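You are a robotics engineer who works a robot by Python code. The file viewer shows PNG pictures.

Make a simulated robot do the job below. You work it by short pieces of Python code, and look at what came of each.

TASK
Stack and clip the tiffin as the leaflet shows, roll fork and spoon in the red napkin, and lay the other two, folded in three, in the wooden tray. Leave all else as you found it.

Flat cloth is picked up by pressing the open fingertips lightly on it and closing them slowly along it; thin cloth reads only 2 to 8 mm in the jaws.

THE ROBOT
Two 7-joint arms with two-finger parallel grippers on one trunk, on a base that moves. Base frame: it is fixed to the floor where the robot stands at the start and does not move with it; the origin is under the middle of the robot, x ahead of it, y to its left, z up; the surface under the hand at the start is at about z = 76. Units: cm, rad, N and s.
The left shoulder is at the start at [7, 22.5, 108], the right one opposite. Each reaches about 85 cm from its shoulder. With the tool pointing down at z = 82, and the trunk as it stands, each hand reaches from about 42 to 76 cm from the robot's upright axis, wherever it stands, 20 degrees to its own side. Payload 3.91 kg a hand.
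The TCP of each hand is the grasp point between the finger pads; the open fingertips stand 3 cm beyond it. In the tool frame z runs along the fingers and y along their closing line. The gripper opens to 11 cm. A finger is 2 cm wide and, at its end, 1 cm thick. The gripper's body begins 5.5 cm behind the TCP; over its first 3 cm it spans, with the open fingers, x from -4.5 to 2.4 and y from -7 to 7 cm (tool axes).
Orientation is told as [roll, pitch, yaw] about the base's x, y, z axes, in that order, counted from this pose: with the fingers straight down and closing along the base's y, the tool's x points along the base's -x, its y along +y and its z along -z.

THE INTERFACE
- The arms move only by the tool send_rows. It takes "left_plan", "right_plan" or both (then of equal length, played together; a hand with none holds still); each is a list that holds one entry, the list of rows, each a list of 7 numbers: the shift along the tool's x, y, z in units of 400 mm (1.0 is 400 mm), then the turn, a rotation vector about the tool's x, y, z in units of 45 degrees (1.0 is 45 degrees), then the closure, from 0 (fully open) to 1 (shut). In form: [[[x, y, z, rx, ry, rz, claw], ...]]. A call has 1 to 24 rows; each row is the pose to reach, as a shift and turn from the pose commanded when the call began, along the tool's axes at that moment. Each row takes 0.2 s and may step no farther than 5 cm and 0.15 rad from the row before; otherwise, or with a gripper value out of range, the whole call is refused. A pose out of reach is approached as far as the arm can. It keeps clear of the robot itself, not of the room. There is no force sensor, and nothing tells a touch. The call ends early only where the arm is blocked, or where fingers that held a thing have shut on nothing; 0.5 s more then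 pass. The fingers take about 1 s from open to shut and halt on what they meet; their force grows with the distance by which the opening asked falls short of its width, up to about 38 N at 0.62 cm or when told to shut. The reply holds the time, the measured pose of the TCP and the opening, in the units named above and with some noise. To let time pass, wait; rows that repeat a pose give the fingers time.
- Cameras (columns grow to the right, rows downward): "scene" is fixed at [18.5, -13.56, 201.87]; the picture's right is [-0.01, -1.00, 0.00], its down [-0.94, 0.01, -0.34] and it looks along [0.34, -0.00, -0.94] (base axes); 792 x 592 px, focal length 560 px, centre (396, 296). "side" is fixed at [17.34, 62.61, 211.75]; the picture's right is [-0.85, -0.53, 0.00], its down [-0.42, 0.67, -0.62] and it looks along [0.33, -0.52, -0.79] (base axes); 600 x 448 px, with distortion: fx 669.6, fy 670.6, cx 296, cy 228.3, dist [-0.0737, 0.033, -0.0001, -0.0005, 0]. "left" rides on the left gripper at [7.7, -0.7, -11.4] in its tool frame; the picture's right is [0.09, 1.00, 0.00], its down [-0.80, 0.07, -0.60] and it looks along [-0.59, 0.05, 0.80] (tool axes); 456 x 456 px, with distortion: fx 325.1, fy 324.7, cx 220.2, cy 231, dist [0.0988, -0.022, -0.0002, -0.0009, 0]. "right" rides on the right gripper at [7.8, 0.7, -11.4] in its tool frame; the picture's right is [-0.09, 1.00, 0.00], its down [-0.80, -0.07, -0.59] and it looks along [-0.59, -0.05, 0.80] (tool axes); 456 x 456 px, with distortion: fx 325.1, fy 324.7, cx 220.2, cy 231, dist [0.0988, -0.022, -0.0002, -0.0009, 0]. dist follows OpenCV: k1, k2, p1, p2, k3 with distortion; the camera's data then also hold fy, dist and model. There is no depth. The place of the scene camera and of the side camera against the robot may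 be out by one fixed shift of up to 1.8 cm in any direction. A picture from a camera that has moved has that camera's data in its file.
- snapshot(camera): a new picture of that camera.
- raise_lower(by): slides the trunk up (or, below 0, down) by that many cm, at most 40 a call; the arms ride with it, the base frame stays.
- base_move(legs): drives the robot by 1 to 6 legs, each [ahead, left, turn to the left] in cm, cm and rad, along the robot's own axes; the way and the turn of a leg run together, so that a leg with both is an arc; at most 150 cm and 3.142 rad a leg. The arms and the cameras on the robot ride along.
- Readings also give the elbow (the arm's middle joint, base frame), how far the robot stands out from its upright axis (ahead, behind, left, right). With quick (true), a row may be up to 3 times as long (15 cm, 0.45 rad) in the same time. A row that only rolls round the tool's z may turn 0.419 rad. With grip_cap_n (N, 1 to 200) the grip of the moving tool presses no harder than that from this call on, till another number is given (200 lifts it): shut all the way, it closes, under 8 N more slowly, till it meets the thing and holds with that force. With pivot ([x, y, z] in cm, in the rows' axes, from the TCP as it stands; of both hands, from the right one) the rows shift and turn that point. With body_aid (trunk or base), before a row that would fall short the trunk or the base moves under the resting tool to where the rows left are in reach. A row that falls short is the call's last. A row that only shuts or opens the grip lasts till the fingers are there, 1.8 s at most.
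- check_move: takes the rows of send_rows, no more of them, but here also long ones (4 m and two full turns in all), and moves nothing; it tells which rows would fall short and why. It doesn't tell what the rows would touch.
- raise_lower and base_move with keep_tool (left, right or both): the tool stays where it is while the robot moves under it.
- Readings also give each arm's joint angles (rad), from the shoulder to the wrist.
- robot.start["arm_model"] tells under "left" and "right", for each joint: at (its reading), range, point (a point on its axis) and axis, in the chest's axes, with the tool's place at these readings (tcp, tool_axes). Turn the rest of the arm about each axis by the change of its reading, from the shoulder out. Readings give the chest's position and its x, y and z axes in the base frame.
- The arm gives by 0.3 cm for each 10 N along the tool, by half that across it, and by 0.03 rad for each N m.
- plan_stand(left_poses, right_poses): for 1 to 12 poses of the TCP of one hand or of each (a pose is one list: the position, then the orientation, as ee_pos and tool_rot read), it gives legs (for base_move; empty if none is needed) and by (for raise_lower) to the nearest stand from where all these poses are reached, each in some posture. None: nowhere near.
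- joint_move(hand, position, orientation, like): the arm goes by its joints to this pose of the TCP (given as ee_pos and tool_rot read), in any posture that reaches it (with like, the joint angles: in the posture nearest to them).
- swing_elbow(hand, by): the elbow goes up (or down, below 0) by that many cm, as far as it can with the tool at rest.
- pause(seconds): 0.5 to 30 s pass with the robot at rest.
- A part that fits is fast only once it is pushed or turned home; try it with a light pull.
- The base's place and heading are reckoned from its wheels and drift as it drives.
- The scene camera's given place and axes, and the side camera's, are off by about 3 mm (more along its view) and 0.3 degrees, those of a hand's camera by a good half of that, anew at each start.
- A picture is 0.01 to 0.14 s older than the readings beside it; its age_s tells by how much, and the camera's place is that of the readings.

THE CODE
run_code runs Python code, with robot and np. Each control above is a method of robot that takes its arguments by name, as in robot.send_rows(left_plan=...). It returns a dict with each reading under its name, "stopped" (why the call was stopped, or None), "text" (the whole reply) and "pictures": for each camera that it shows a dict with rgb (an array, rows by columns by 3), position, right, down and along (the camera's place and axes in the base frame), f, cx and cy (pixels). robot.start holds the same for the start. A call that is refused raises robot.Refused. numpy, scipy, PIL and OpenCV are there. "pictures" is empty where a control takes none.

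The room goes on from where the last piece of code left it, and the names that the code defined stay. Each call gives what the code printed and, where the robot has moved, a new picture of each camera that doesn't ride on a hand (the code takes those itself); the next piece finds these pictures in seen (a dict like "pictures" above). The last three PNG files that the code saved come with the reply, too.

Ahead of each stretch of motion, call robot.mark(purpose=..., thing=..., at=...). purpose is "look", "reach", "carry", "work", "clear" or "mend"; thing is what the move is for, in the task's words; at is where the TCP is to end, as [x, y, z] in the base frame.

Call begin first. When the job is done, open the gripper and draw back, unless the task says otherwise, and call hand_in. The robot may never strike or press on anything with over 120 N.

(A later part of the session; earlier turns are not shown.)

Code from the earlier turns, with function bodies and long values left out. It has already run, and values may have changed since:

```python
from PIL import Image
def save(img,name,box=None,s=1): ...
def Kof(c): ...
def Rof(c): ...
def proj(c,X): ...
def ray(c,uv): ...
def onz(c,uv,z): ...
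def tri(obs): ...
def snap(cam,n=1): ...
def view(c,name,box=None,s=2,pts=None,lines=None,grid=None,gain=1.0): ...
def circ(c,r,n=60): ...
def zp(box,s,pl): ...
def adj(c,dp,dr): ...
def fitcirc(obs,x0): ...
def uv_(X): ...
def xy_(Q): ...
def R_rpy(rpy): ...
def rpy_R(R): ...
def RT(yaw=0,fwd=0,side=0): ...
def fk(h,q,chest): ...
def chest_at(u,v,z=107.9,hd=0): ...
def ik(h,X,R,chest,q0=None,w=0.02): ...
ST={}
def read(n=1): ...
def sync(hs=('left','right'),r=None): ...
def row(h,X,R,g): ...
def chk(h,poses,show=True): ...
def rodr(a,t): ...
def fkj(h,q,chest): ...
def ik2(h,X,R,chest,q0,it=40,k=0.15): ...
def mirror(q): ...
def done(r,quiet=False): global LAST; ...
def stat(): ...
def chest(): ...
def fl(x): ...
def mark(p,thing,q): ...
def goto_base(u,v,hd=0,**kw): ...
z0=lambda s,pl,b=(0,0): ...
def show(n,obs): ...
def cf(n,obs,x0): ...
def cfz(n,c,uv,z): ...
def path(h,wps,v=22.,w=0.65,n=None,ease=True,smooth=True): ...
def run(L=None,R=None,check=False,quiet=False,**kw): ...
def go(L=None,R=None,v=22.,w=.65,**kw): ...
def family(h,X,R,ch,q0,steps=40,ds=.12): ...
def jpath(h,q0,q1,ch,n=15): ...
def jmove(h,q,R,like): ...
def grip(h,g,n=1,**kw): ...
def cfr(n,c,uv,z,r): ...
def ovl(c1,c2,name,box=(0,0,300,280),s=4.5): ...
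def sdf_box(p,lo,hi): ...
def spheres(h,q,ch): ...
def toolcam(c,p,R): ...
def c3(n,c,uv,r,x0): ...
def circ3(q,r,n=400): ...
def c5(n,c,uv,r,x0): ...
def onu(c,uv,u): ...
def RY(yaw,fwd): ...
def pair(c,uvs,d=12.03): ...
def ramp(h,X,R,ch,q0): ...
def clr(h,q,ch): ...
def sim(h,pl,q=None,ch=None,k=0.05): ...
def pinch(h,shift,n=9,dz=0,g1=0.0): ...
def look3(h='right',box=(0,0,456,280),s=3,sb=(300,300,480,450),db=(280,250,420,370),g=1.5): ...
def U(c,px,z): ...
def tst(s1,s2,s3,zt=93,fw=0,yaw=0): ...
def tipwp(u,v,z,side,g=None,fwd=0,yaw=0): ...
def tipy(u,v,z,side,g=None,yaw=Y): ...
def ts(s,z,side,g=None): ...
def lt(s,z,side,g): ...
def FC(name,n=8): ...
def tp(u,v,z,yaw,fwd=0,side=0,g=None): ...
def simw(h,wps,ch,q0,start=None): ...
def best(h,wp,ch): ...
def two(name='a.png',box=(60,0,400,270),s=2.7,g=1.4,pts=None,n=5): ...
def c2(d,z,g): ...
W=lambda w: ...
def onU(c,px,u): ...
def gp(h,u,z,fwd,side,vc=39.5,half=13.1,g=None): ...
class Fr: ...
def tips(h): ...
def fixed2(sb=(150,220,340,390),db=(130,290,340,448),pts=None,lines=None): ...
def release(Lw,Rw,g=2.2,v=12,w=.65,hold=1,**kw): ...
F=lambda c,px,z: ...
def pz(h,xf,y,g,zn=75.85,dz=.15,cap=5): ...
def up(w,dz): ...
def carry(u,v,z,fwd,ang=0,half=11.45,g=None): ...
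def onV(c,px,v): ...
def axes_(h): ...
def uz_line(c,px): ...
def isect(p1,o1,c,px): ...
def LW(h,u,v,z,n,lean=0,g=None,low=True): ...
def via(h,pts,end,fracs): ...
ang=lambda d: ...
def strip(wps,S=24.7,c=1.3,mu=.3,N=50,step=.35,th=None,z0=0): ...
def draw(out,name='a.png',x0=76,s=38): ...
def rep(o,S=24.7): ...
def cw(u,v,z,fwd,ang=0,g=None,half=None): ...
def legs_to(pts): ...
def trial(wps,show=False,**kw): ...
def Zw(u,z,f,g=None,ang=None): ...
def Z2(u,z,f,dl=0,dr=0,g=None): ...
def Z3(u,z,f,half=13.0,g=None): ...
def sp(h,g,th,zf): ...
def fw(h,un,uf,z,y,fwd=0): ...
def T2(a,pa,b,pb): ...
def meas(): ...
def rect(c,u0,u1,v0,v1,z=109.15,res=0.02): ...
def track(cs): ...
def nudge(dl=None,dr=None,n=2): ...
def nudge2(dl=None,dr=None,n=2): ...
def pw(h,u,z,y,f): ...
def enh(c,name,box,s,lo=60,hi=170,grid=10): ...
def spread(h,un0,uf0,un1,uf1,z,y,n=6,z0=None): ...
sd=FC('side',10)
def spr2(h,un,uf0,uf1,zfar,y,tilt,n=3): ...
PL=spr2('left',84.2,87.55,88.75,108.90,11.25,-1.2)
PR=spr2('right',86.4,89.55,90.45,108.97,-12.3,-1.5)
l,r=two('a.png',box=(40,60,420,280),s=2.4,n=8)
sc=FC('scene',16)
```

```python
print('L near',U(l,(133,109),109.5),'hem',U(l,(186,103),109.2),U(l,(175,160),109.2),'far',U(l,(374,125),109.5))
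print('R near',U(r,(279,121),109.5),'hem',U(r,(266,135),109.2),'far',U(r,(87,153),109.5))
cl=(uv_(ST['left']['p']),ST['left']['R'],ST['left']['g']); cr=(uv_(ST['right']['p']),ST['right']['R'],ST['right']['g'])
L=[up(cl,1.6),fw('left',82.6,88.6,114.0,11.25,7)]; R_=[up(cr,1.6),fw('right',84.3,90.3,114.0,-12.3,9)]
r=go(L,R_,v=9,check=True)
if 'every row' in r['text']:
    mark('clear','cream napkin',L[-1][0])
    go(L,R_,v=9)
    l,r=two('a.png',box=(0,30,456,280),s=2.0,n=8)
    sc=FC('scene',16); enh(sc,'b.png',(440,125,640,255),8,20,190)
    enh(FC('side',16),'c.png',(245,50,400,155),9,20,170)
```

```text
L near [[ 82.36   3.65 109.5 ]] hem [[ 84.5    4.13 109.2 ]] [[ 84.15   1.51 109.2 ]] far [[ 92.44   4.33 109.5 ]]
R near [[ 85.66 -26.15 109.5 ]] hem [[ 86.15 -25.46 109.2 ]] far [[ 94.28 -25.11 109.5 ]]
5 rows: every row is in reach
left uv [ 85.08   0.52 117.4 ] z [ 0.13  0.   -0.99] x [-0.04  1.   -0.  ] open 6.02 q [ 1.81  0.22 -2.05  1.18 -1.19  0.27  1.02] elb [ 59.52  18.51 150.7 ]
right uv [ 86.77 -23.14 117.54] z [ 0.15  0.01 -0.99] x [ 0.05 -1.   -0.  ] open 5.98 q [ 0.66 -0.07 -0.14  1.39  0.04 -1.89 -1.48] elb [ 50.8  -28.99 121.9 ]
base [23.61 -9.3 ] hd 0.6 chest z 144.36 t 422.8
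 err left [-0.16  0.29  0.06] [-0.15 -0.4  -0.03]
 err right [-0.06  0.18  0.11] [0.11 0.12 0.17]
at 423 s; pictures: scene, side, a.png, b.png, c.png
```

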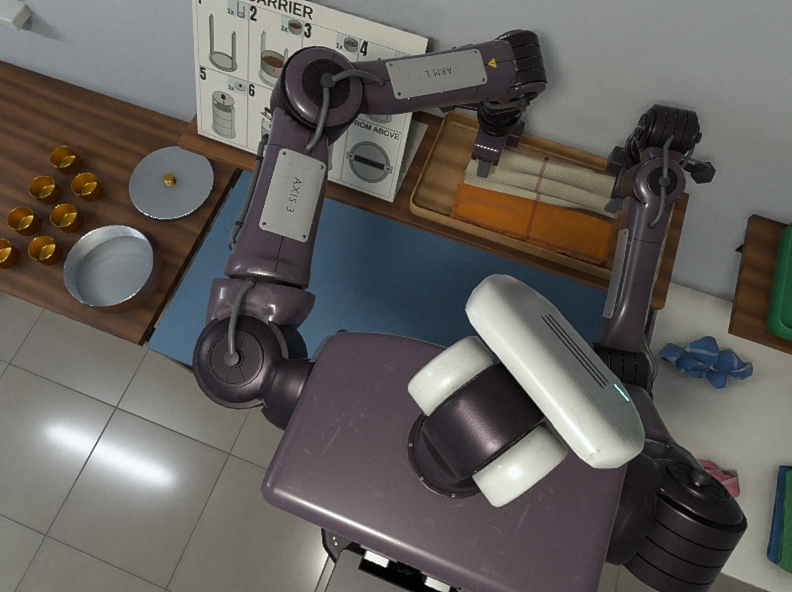

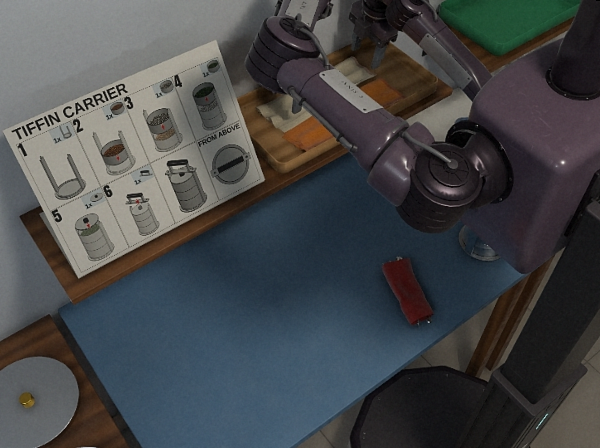

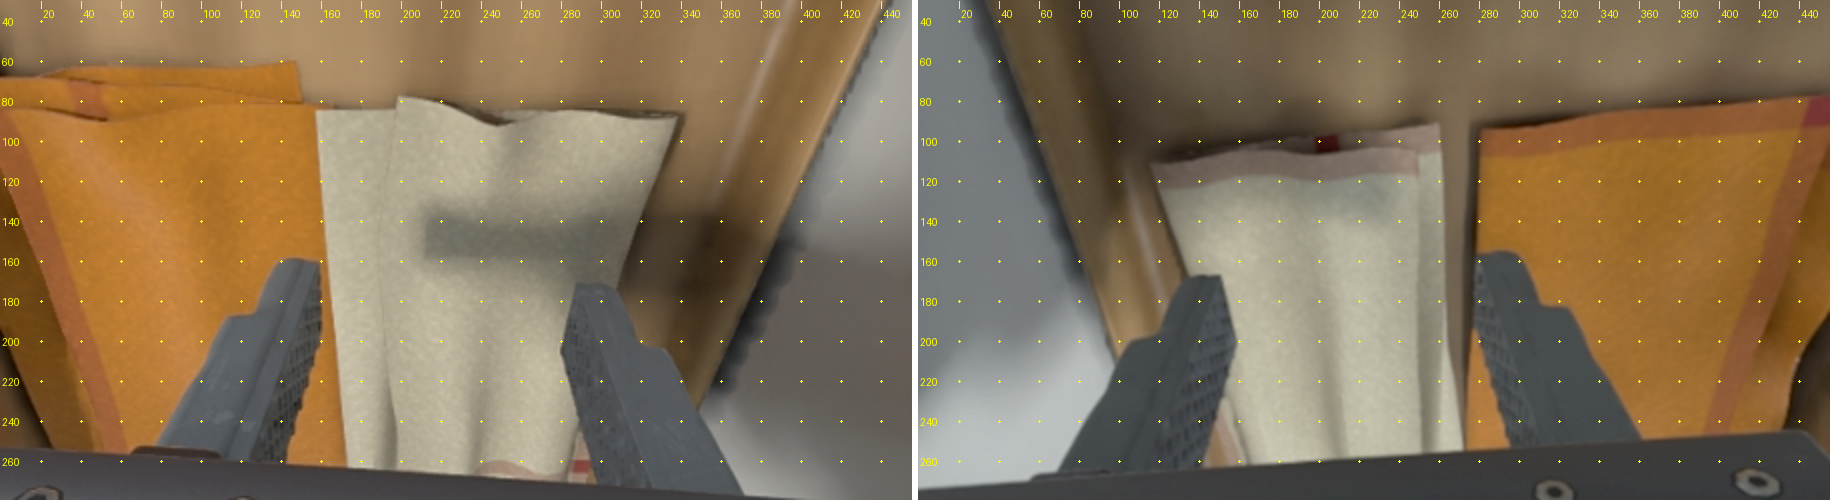

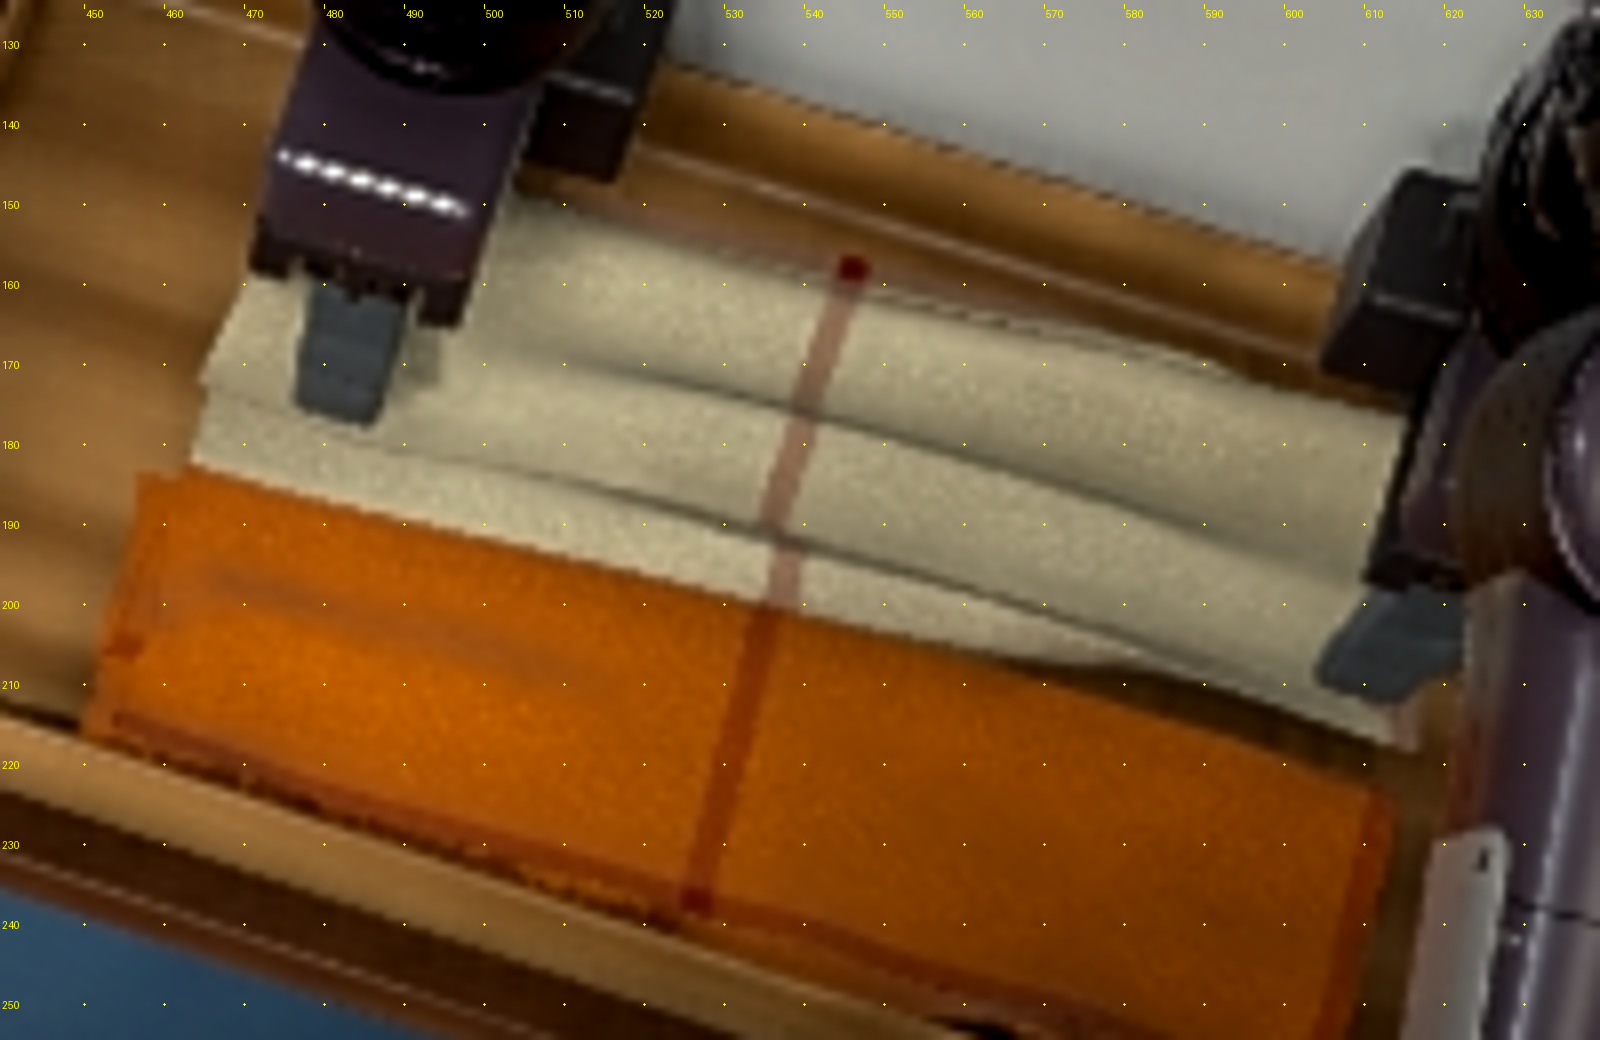

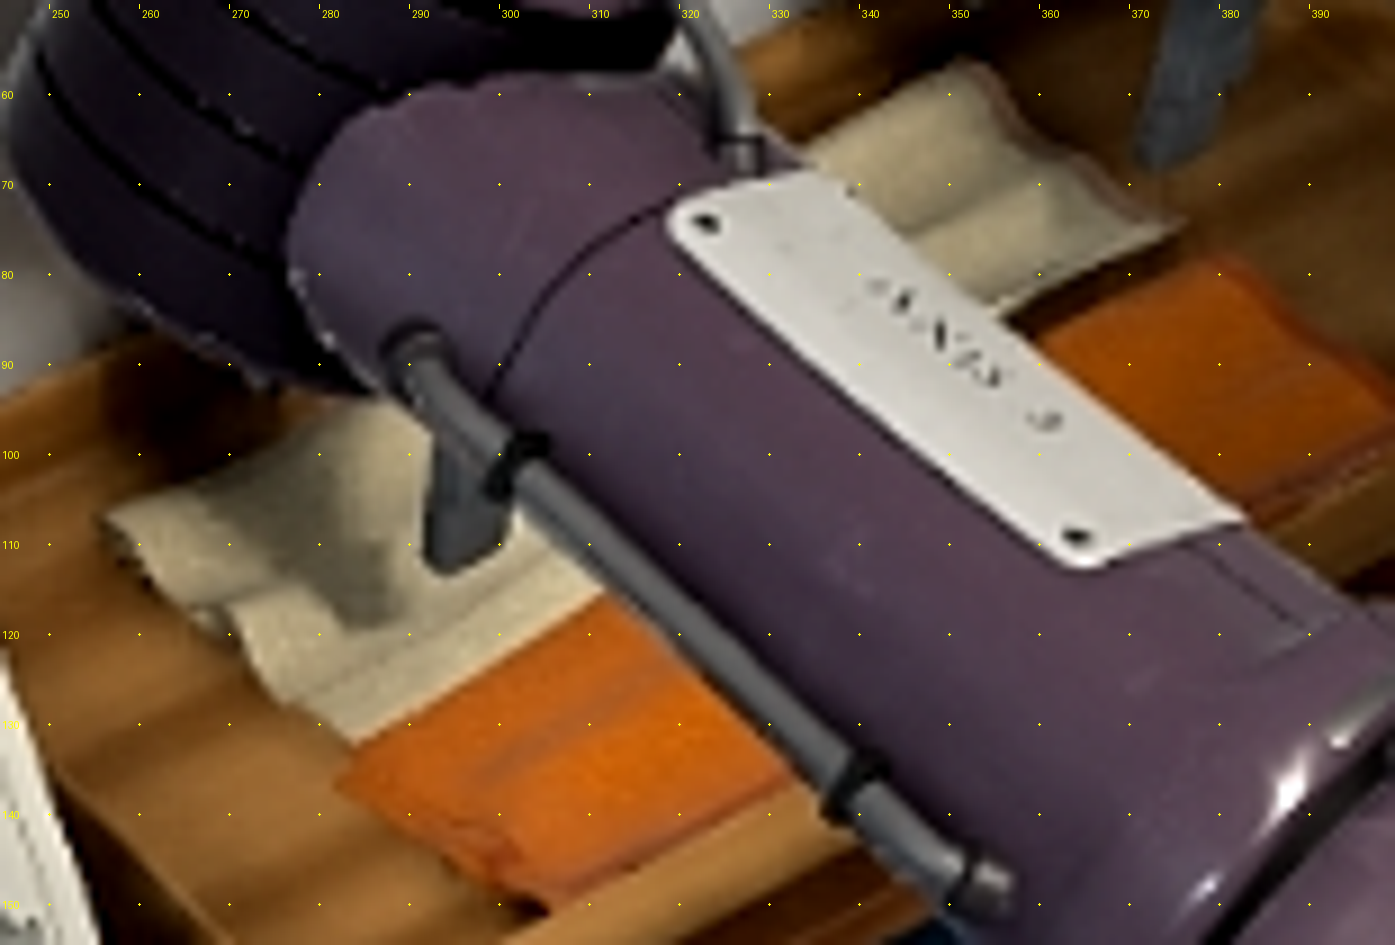

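```python
l=snap('left',10); r=snap('right',10); sc=FC('scene',16); sd=FC('side',16)
view(l,'a.png',(0,40,380,280),4.2,grid=20,gain=1.3); view(r,'b.png',(90,60,456,270),4.4,grid=20,gain=1.5)
print('centre stripe far sq',T2(l,(290,262),sc,(546,158)))
print('L cream near',U(l,(157,84),109.5),'hem',U(l,(198,77),109.2),U(l,(189,170),109.2),U(l,(198,250),109.4),'far',U(l,(338,86),109.5),U(l,(287,250),109.5))
print('R cream near',U(r,(260,91),109.5),U(r,(272,250),109.5),'hem',U(r,(249,103),109.2),U(r,(251,250),109.4),'far',U(r,(116,111),109.5),U(r,(166,255),109.5))
print('L orange hem',U(l,(0,105),109.5),U(l,(48,250),109.5),'near',U(l,(0,172),109.8),U(l,(33,252),109.8),'far',U(l,(166,82),109.3),'bottom',U(l,(147,60),108.8))
print('R orange far',U(r,(281,94),109.3),U(r,(274,250),109.3),'hem',U(r,(452,100),109.8),U(r,(405,240),109.8),'near',U(r,(455,185),109.8),U(r,(433,240),109.8))
```

```text
centre stripe far sq (array([ 93.55,  -9.43, 109.11]), [array([-0.2, -0.1]), array([ 0. , -0.1])])
L cream near [[ 82.32   3.62 109.5 ]] hem [[ 84.49   4.14 109.2 ]] [[ 84.38  -1.39 109.2 ]] [[ 85.55  -8.05 109.4 ]] far [[ 92.48   4.49 109.5 ]] [[ 92.75  -7.8  109.5 ]]
R cream near [[ 85.69 -26.1  109.5 ]] [[ 84.4  -14.69 109.5 ]] hem [[ 86.31 -25.39 109.2 ]] [[ 86.01 -14.46 109.4 ]] far [[ 94.4  -24.94 109.5 ]] [[ 93.01 -13.38 109.5 ]]
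L orange hem [[ 74.51   1.62 109.5 ]] [[ 75.04  -8.15 109.5 ]] near [[ 73.69  -2.08 109.8 ]] [[ 74.21  -8.09 109.8 ]] far [[ 82.79   3.73 109.3 ]] bottom [[ 81.79   4.55 108.8 ]]
R orange far [[ 84.54 -25.88 109.3 ]] [[ 84.25 -14.53 109.3 ]] hem [[ 76.23 -25.5  109.8 ]] [[ 75.81 -16.62 109.8 ]] near [[ 74.4 -20.8 109.8]] [[ 74.22 -16.75 109.8 ]]
at 423 s; pictures: a.png, b.png
```

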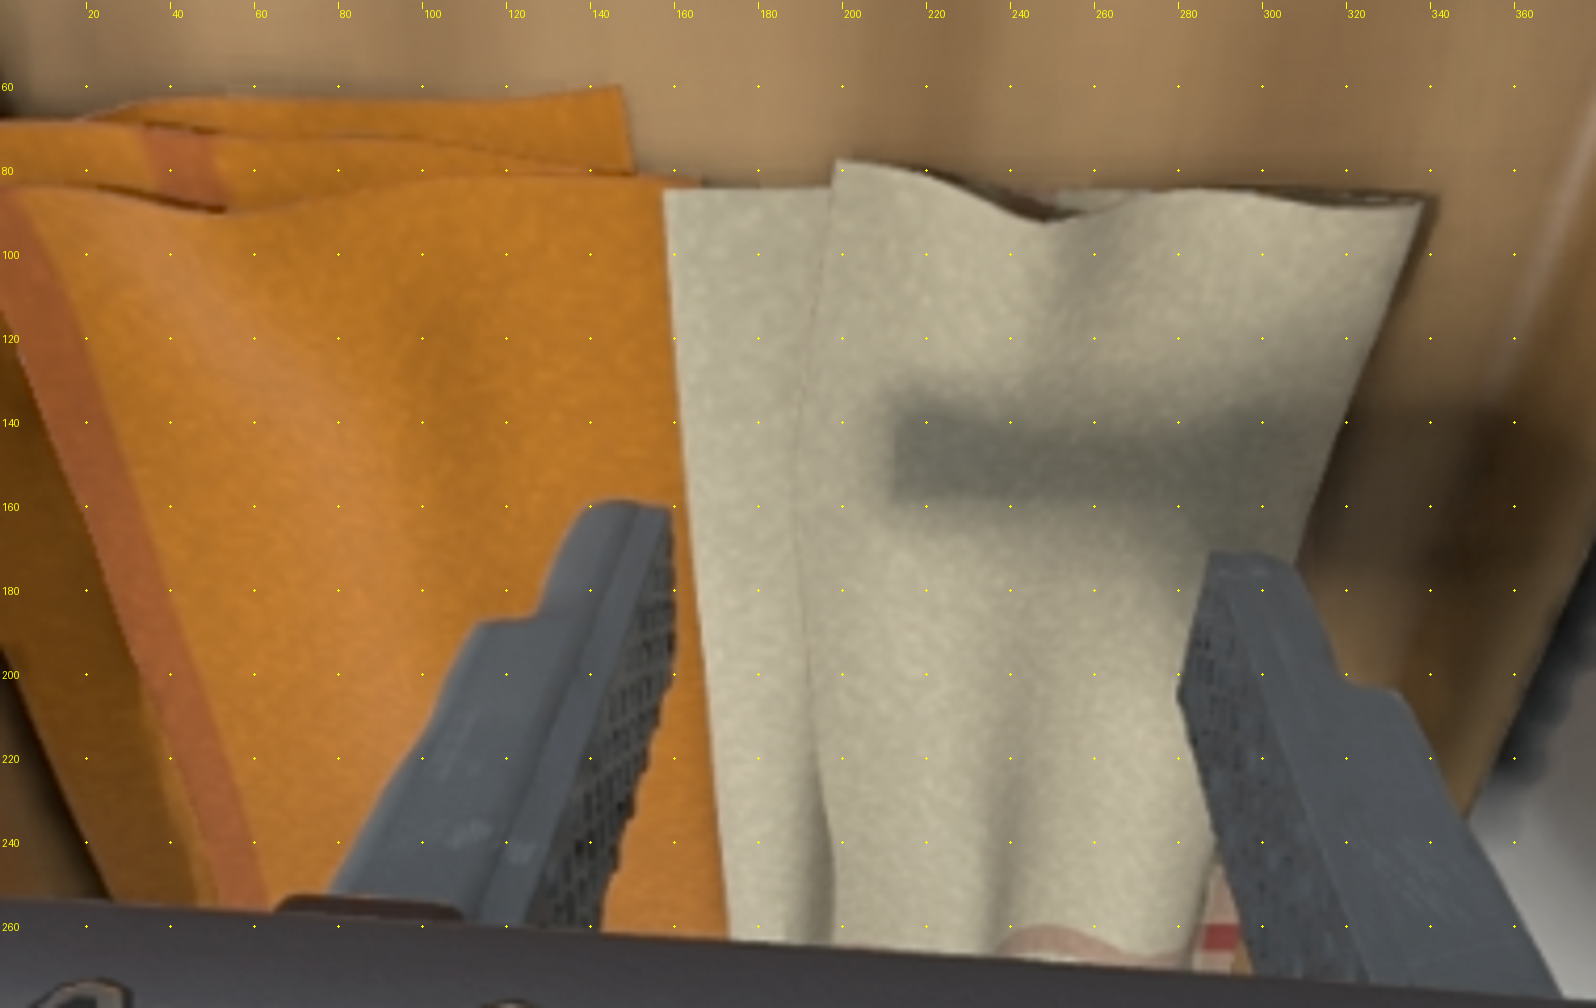

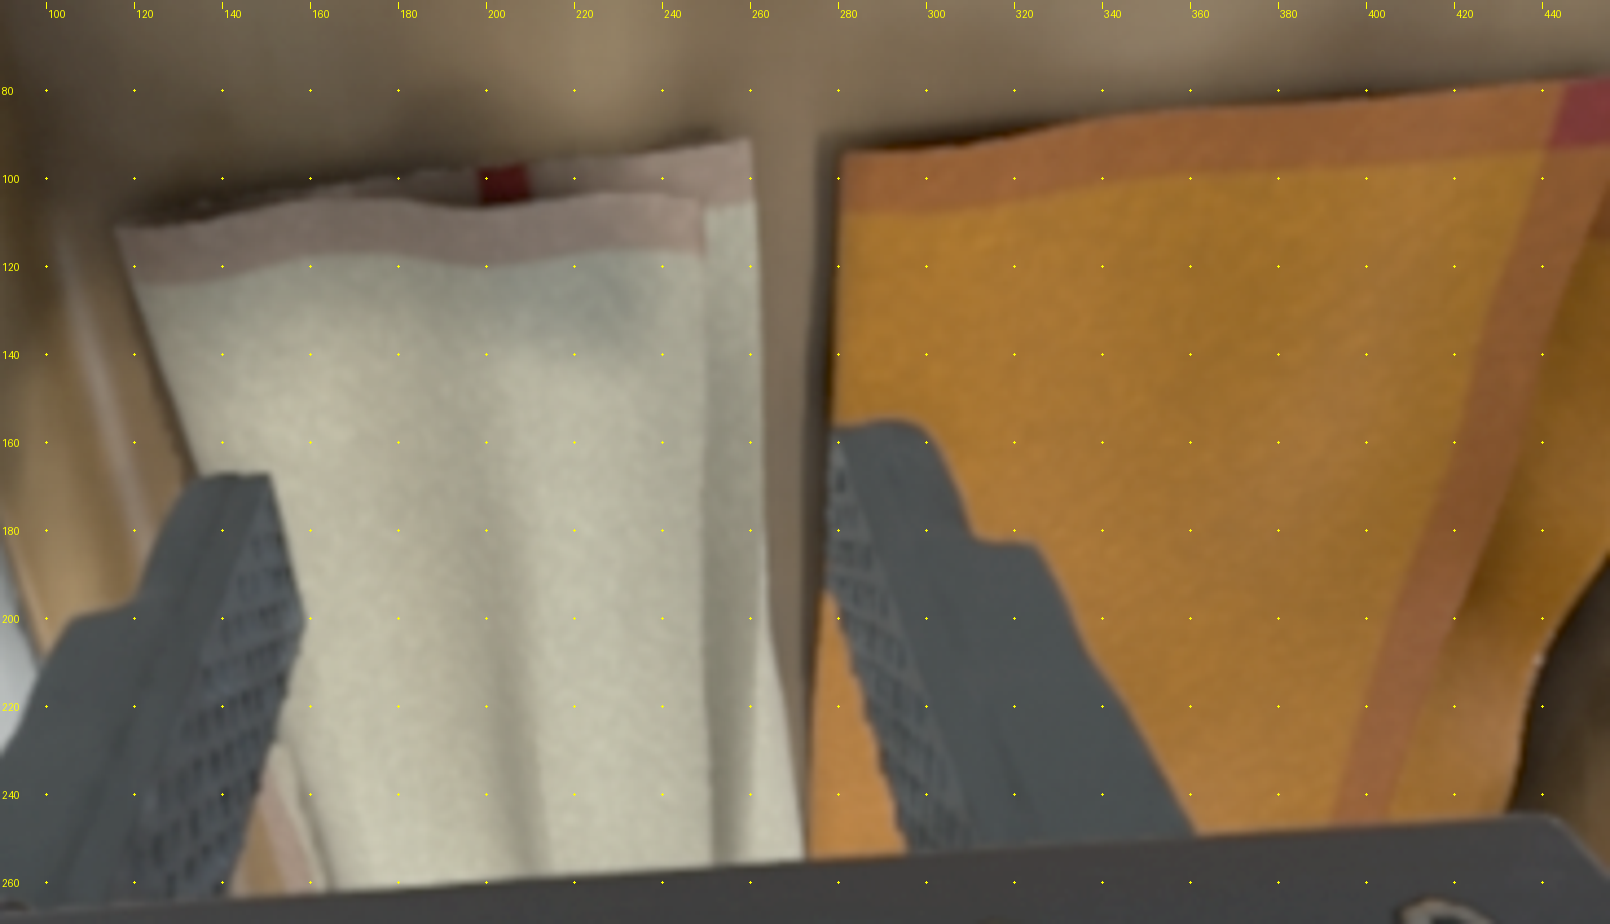

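```python
L=[fw('left',77.0,88.0,115.5,11.25,14)]; R_=[fw('right',79.0,90.0,115.5,-12.3,16)]
r=go(L,R_,v=9,check=True)
if 'every row' in r['text']:
    mark('clear','the two folded napkins',L[-1][0]+np.array([-25,0,0]))
    go(L,R_,v=9)
    r=done(robot.base_move(legs=[[-25,0,0]])); sync(['left','right'])
    print(r['text'][:300])
    sc=FC('scene',12); sd=FC('side',12)
    view(sc,'a.png',(380,90,760,500),3.2,gain=1.2)
    view(sd,'b.png',(220,20,600,360),3.6,gain=1.4)
```

```text
4 rows: every row is in reach
left uv [ 81.65   0.39 119.78] z [ 0.24  0.01 -0.97] x [-0.04  1.    0.  ] open 11.0 q [ 1.91  0.35 -2.01  1.51 -1.17  0.1   1.19] elb [ 57.86  22.27 152.9 ]
right uv [ 83.61 -23.12 120.02] z [ 0.28  0.01 -0.96] x [ 0.04 -1.    0.  ] open 11.0 q [ 0.54 -0.02 -0.21  1.66  0.12 -1.91 -1.5 ] elb [ 48.01 -30.38 119.4 ]
base [23.61 -9.3 ] hd 0.6 chest z 144.14 t 424.7
 err left [-0.13  0.17  0.04] [ 0.12 -0.09 -0.14]
 err right [-0.06  0.21  0.12] [-0.22 -0.11  0.05]
left uv [ 55.76  -0.03 119.89] z [ 0.25  0.01 -0.97] x [-0.04  1.    0.  ] open 11.0 q [ 1.91  0.35 -2.01  1.51 -1.17  0.1   1.19] elb [ 32.18  21.92 152.9 ]
right uv [ 57.66 -23.56 120.06] z [ 0.28  0.01 -0.96] x [ 0.04 -1.    0.  ] open 11.0 q [ 0.54 -0.02 -0.21  1.66  0.12 -1.91 -1.5 ] elb [ 22.23 -30.77 119.4 ]
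base [-1.57 -9.51] hd 0.6 chest z 144.15 t 427.1
time_s: 427.1
left_ee_pos: [52.03, -20.05, 119.89]
left_tool_rot: [0.248, 0.002, -1.899]
left_opening: 11.0
left_joint angles: [1.908, 0.353, -2.014, 1.506, -1.171, 0.103, 1.187]
left_elbow: [37.9, 8.9, 152.9]
right_ee_pos: [45.35, -42.69, 120.06]
right_tool_rot: [-0.283, 0.004, 1.246]
right_opening
at 427 s; pictures: scene, side, a.png, b.png
```

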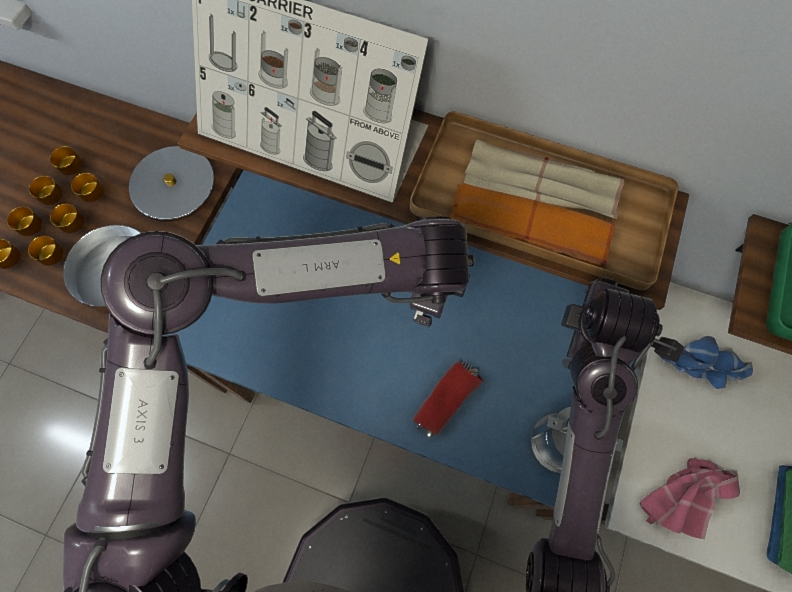

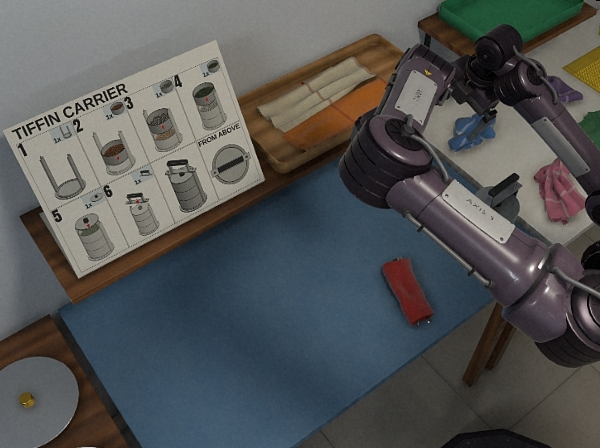

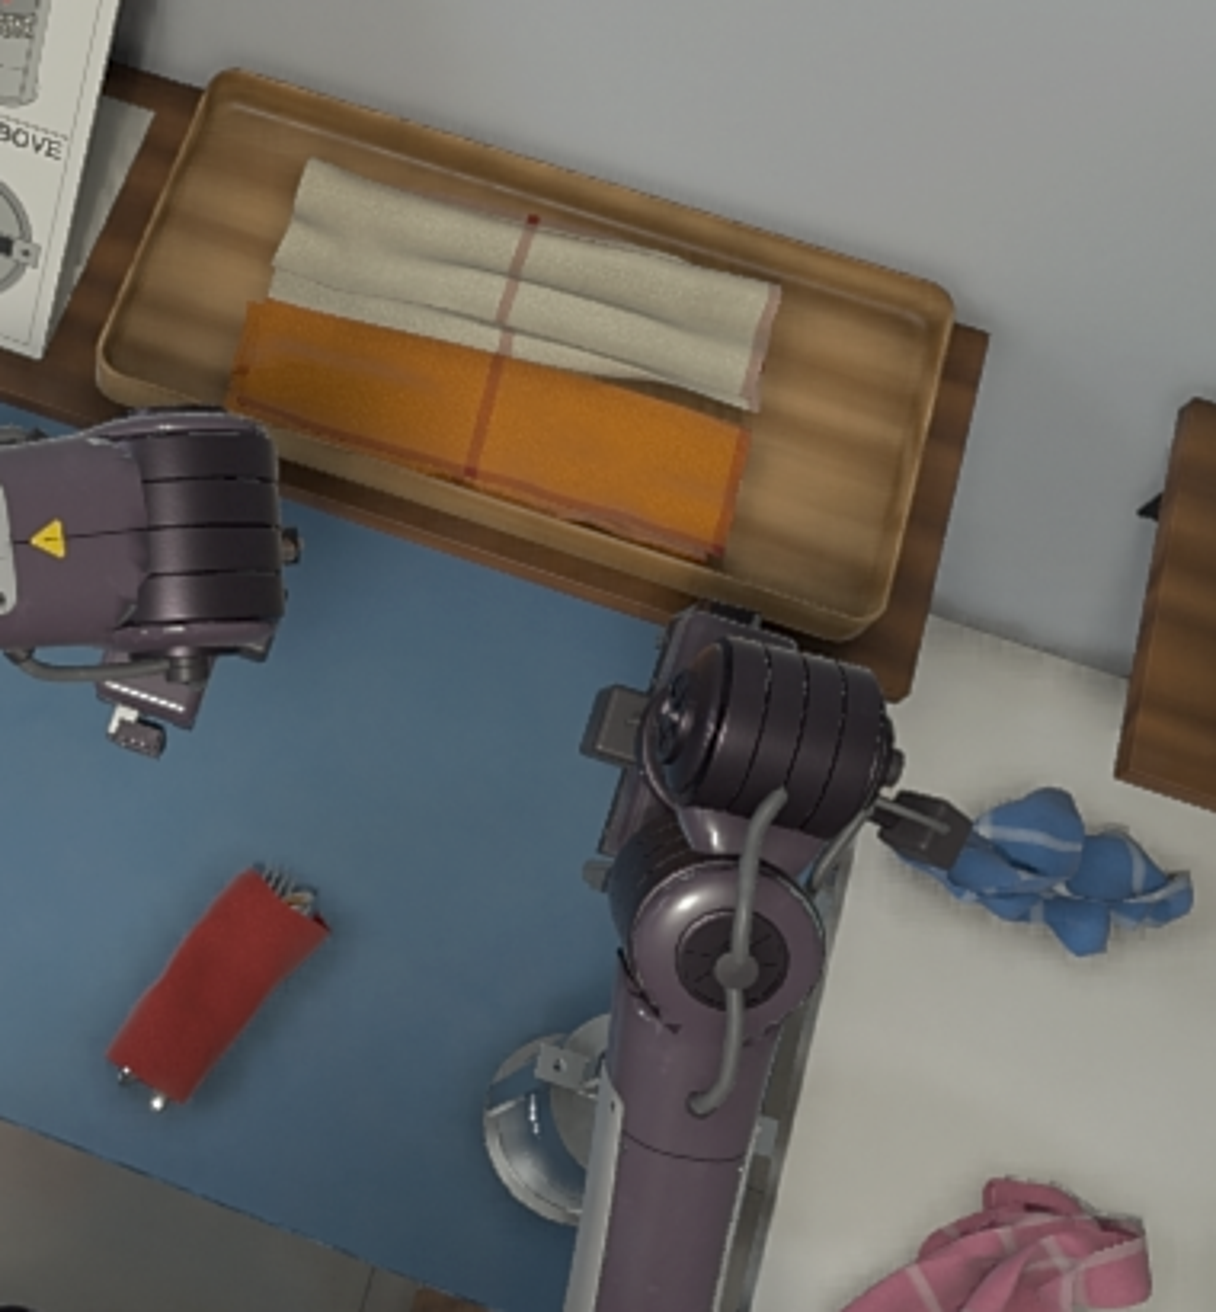

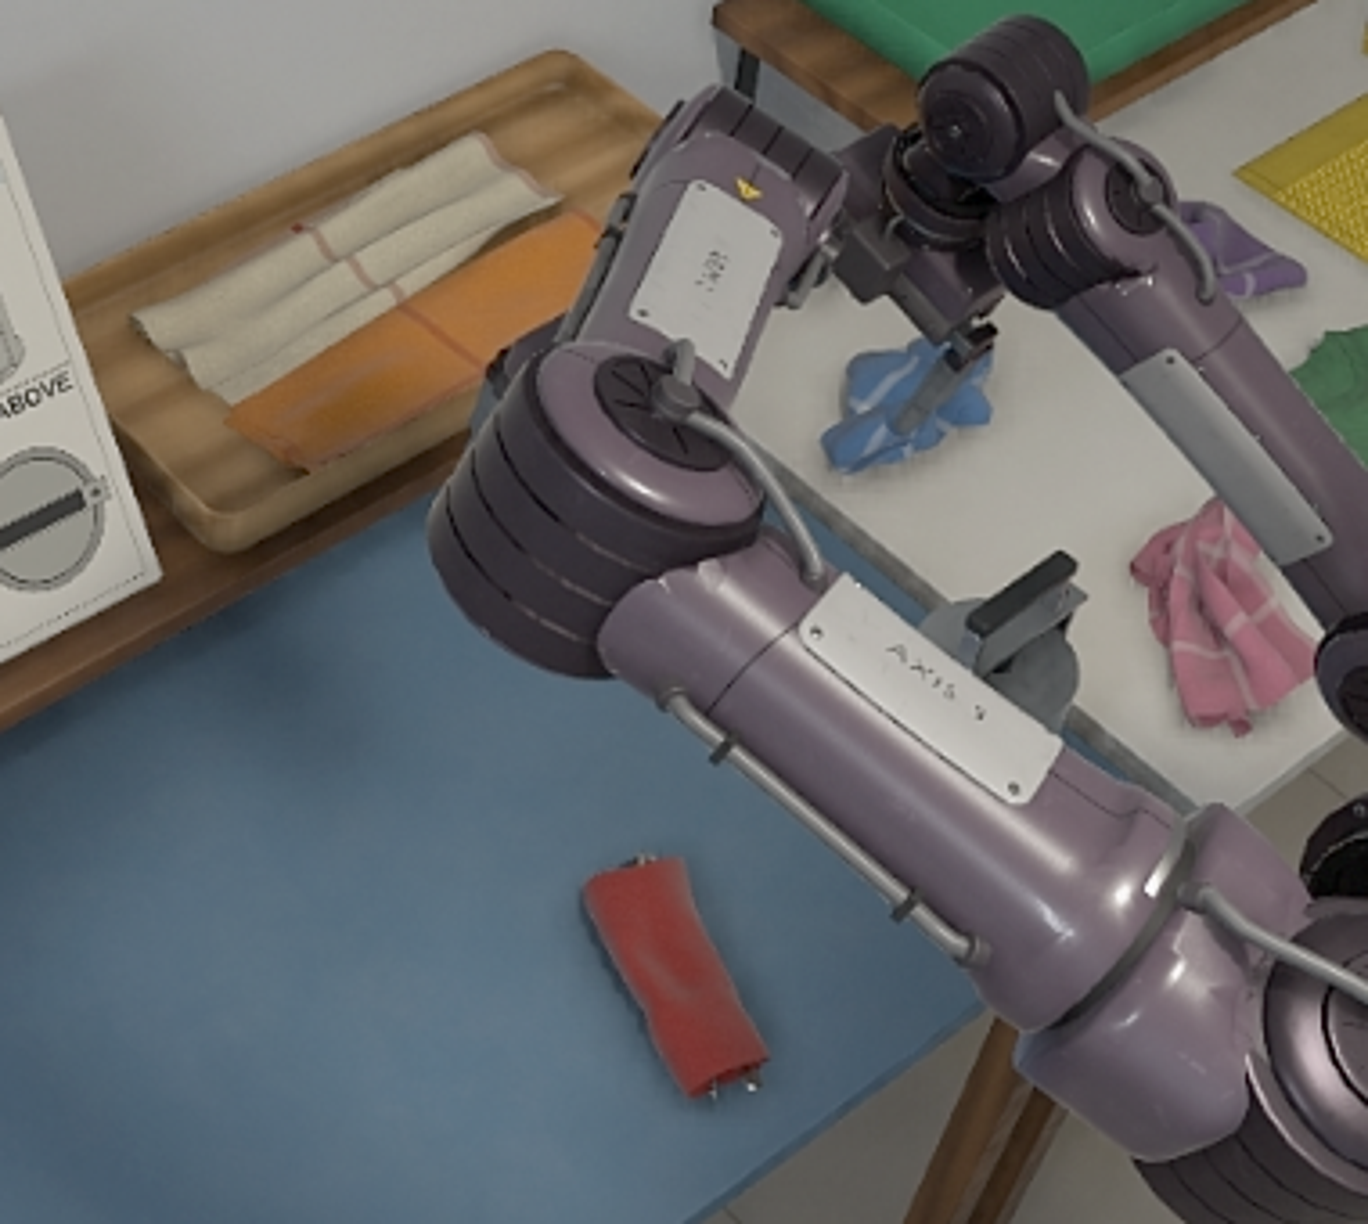

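```python
sc=FC('scene',24); sd=FC('side',24)
s0=robot.start['pictures']
im=Image.new('RGB',(792*2,592+448),(255,255,255))
im.paste(Image.fromarray(s0['scene']['rgb']),(0,0)); im.paste(Image.fromarray(sc['rgb']),(792,0))
im.paste(Image.fromarray(s0['side']['rgb']),(0,592)); im.paste(Image.fromarray(sd['rgb']),(792,592)); im.save('a.png')
enh(sd,'b.png',(250,45,400,160),10,20,170)
l=snap('left',6); r=snap('right',6)
im=Image.new('RGB',(1830,912)); im.paste(view(l,None,None,2,gain=1.3),(0,0)); im.paste(view(r,None,None,2,gain=1.3),(918,0)); im.save('c.png')
```

```text
at 427 s; pictures: a.png, b.png, c.png
```

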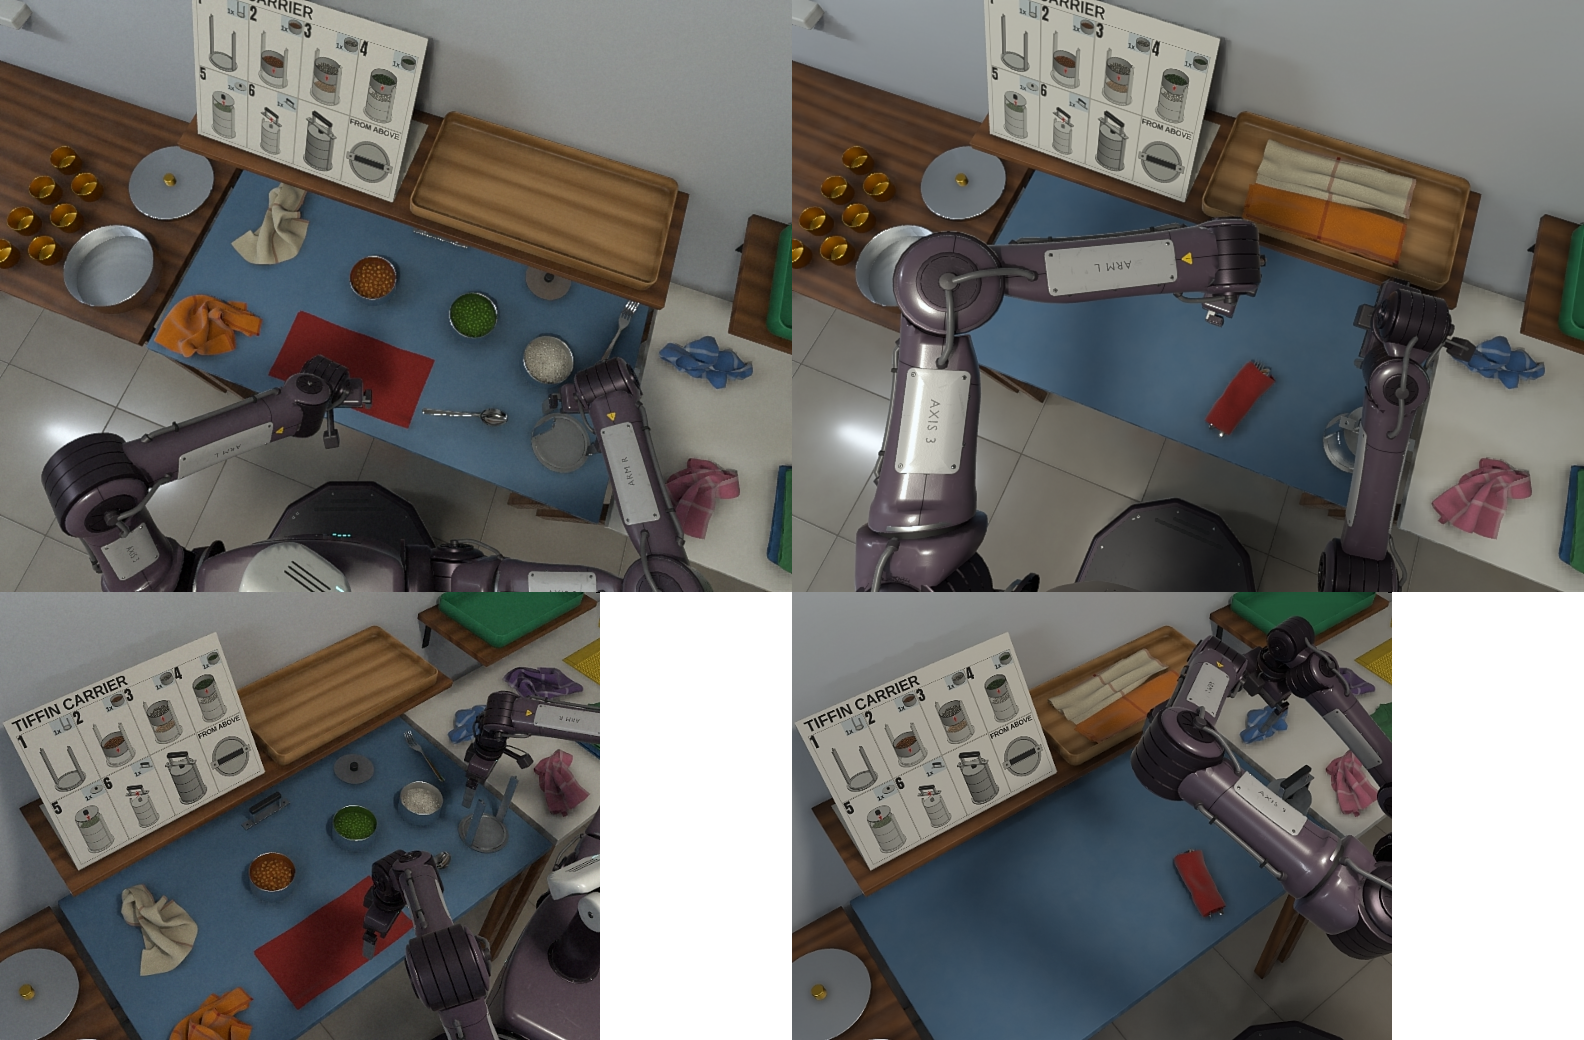

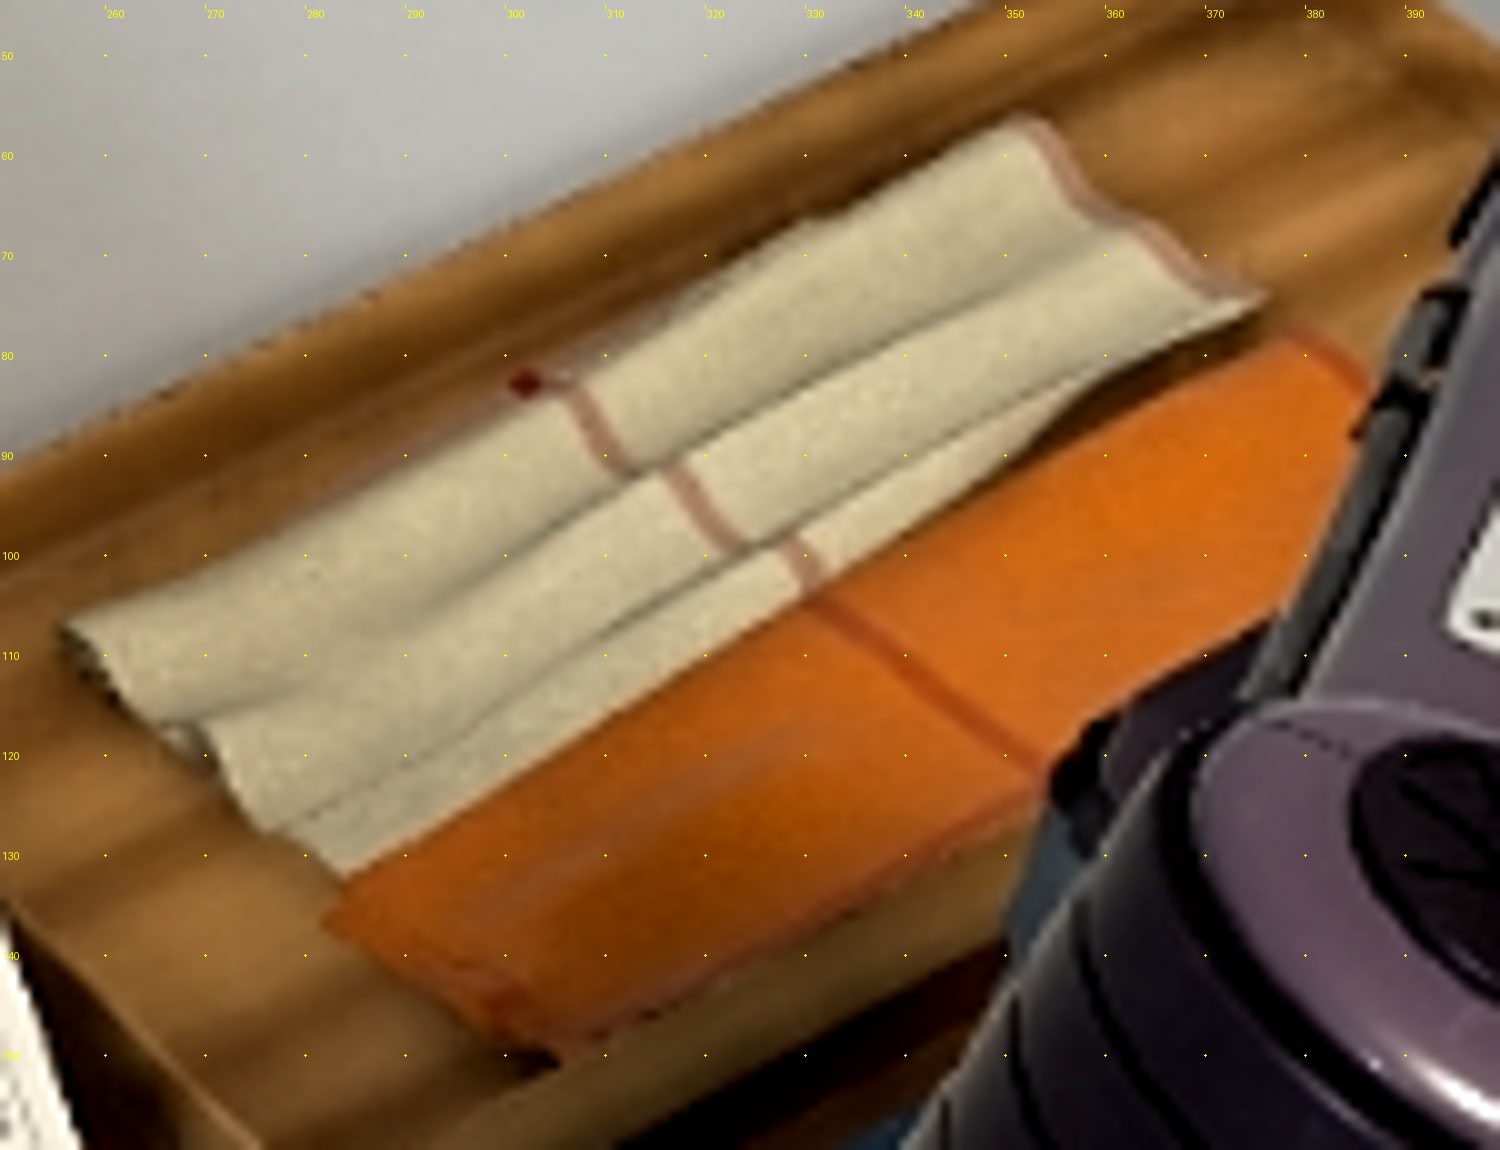

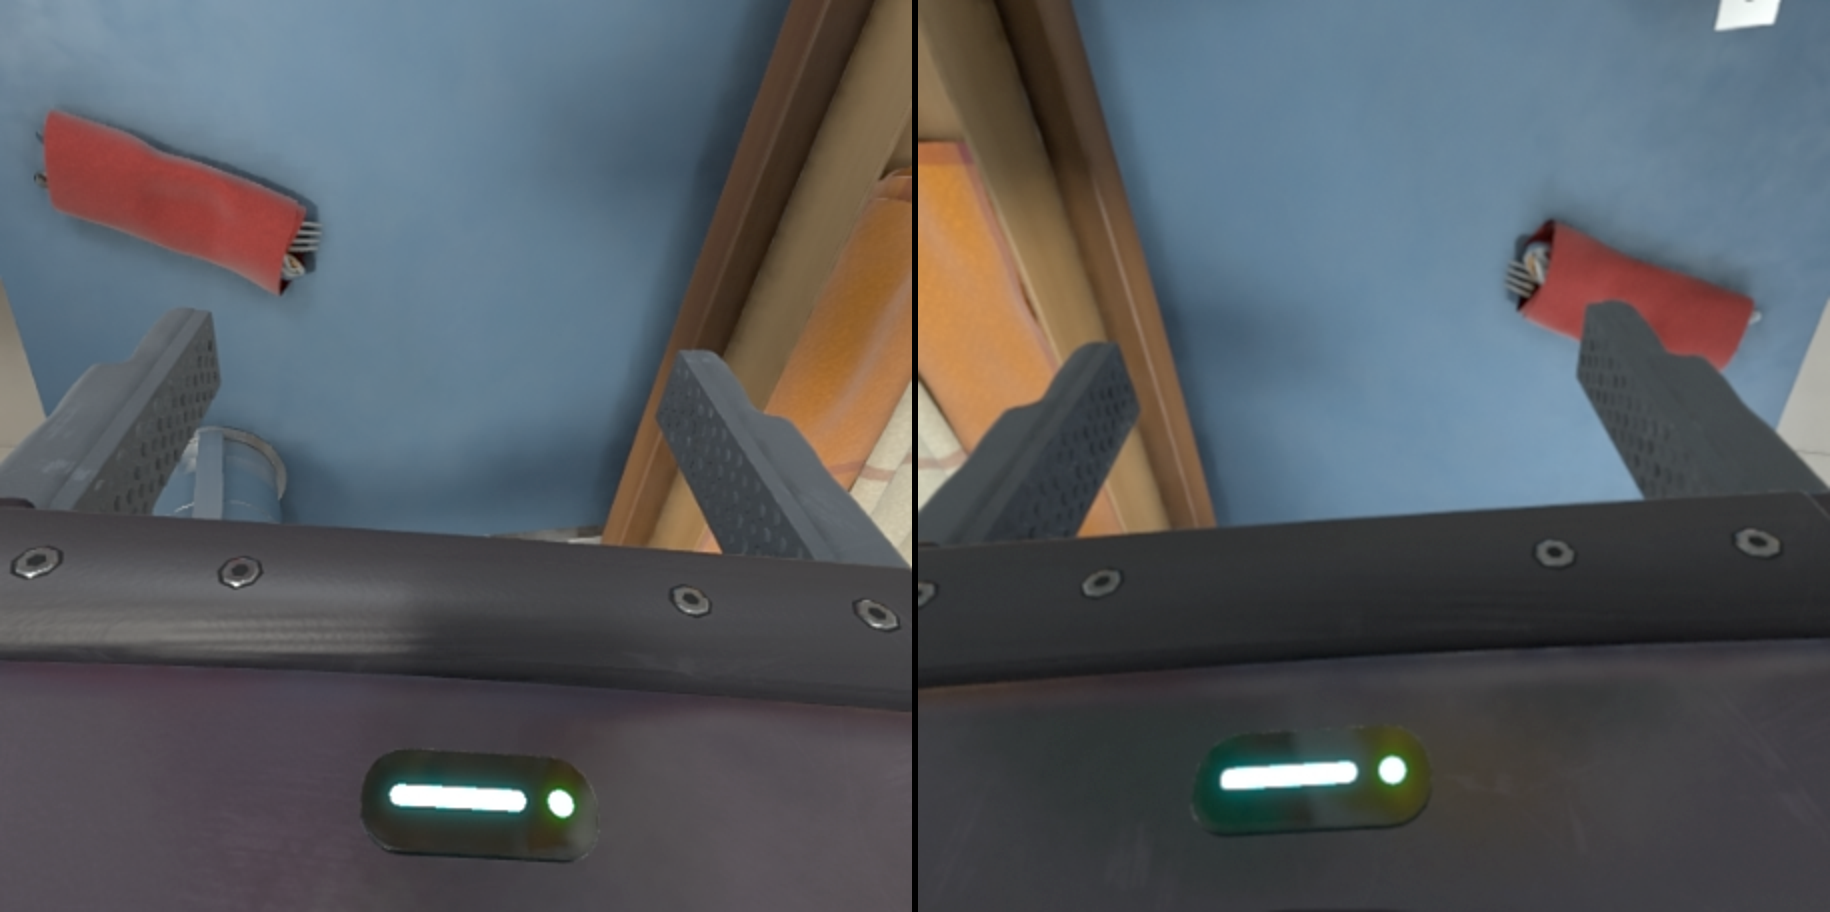

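```python
def onv(c,px,v):
    d=uv_(ray(c,np.array(px,float))[0]); o=uv_(c['position']); return o+d*(v-o[1])/d[1]
for nm,a,b in[('bottom sq',(302,82.7),(546,158)),('far crest',(306.5,83.5),(544.5,163)),('ridge',(317,91),(539.5,178.5)),('hem',(323,99),(537,190.5)),('near crest',(328.5,99),(536.5,194.5)),('orange far',(331,105),(535.5,201))]:
    print(nm,T2(sd,a,sc,b))
view(l,'a.png',(360,40,456,280),5,grid=20,gain=1.2)
view(r,'b.png',(0,40,120,280),5,grid=20,gain=1.2)
enh(sc,'c.png',(440,190,630,280),8,10,170)
```

```text
bottom sq (array([ 93.41,  -9.44, 109.18]), [array([-0.2, -0.2]), array([-0. ,  0.3])])
far crest (array([ 91.58,  -9.41, 110.11]), [array([-0., -0.]), array([-0.,  0.])])
ridge (array([ 87.63,  -9.42, 110.53]), [array([0., 0.]), array([ 0., -0.])])
hem (array([ 85.79,  -9.76, 109.24]), [array([0., 0.]), array([ 0., -0.])])
near crest (array([ 84.02,  -9.85, 110.49]), [array([-0.2, -0.2]), array([-0. ,  0.3])])
orange far (array([ 83.5 , -10.17, 108.96]), [array([-0.4, -0.4]), array([-0.1,  0.8])])
at 427 s; pictures: a.png, b.png, c.png
```

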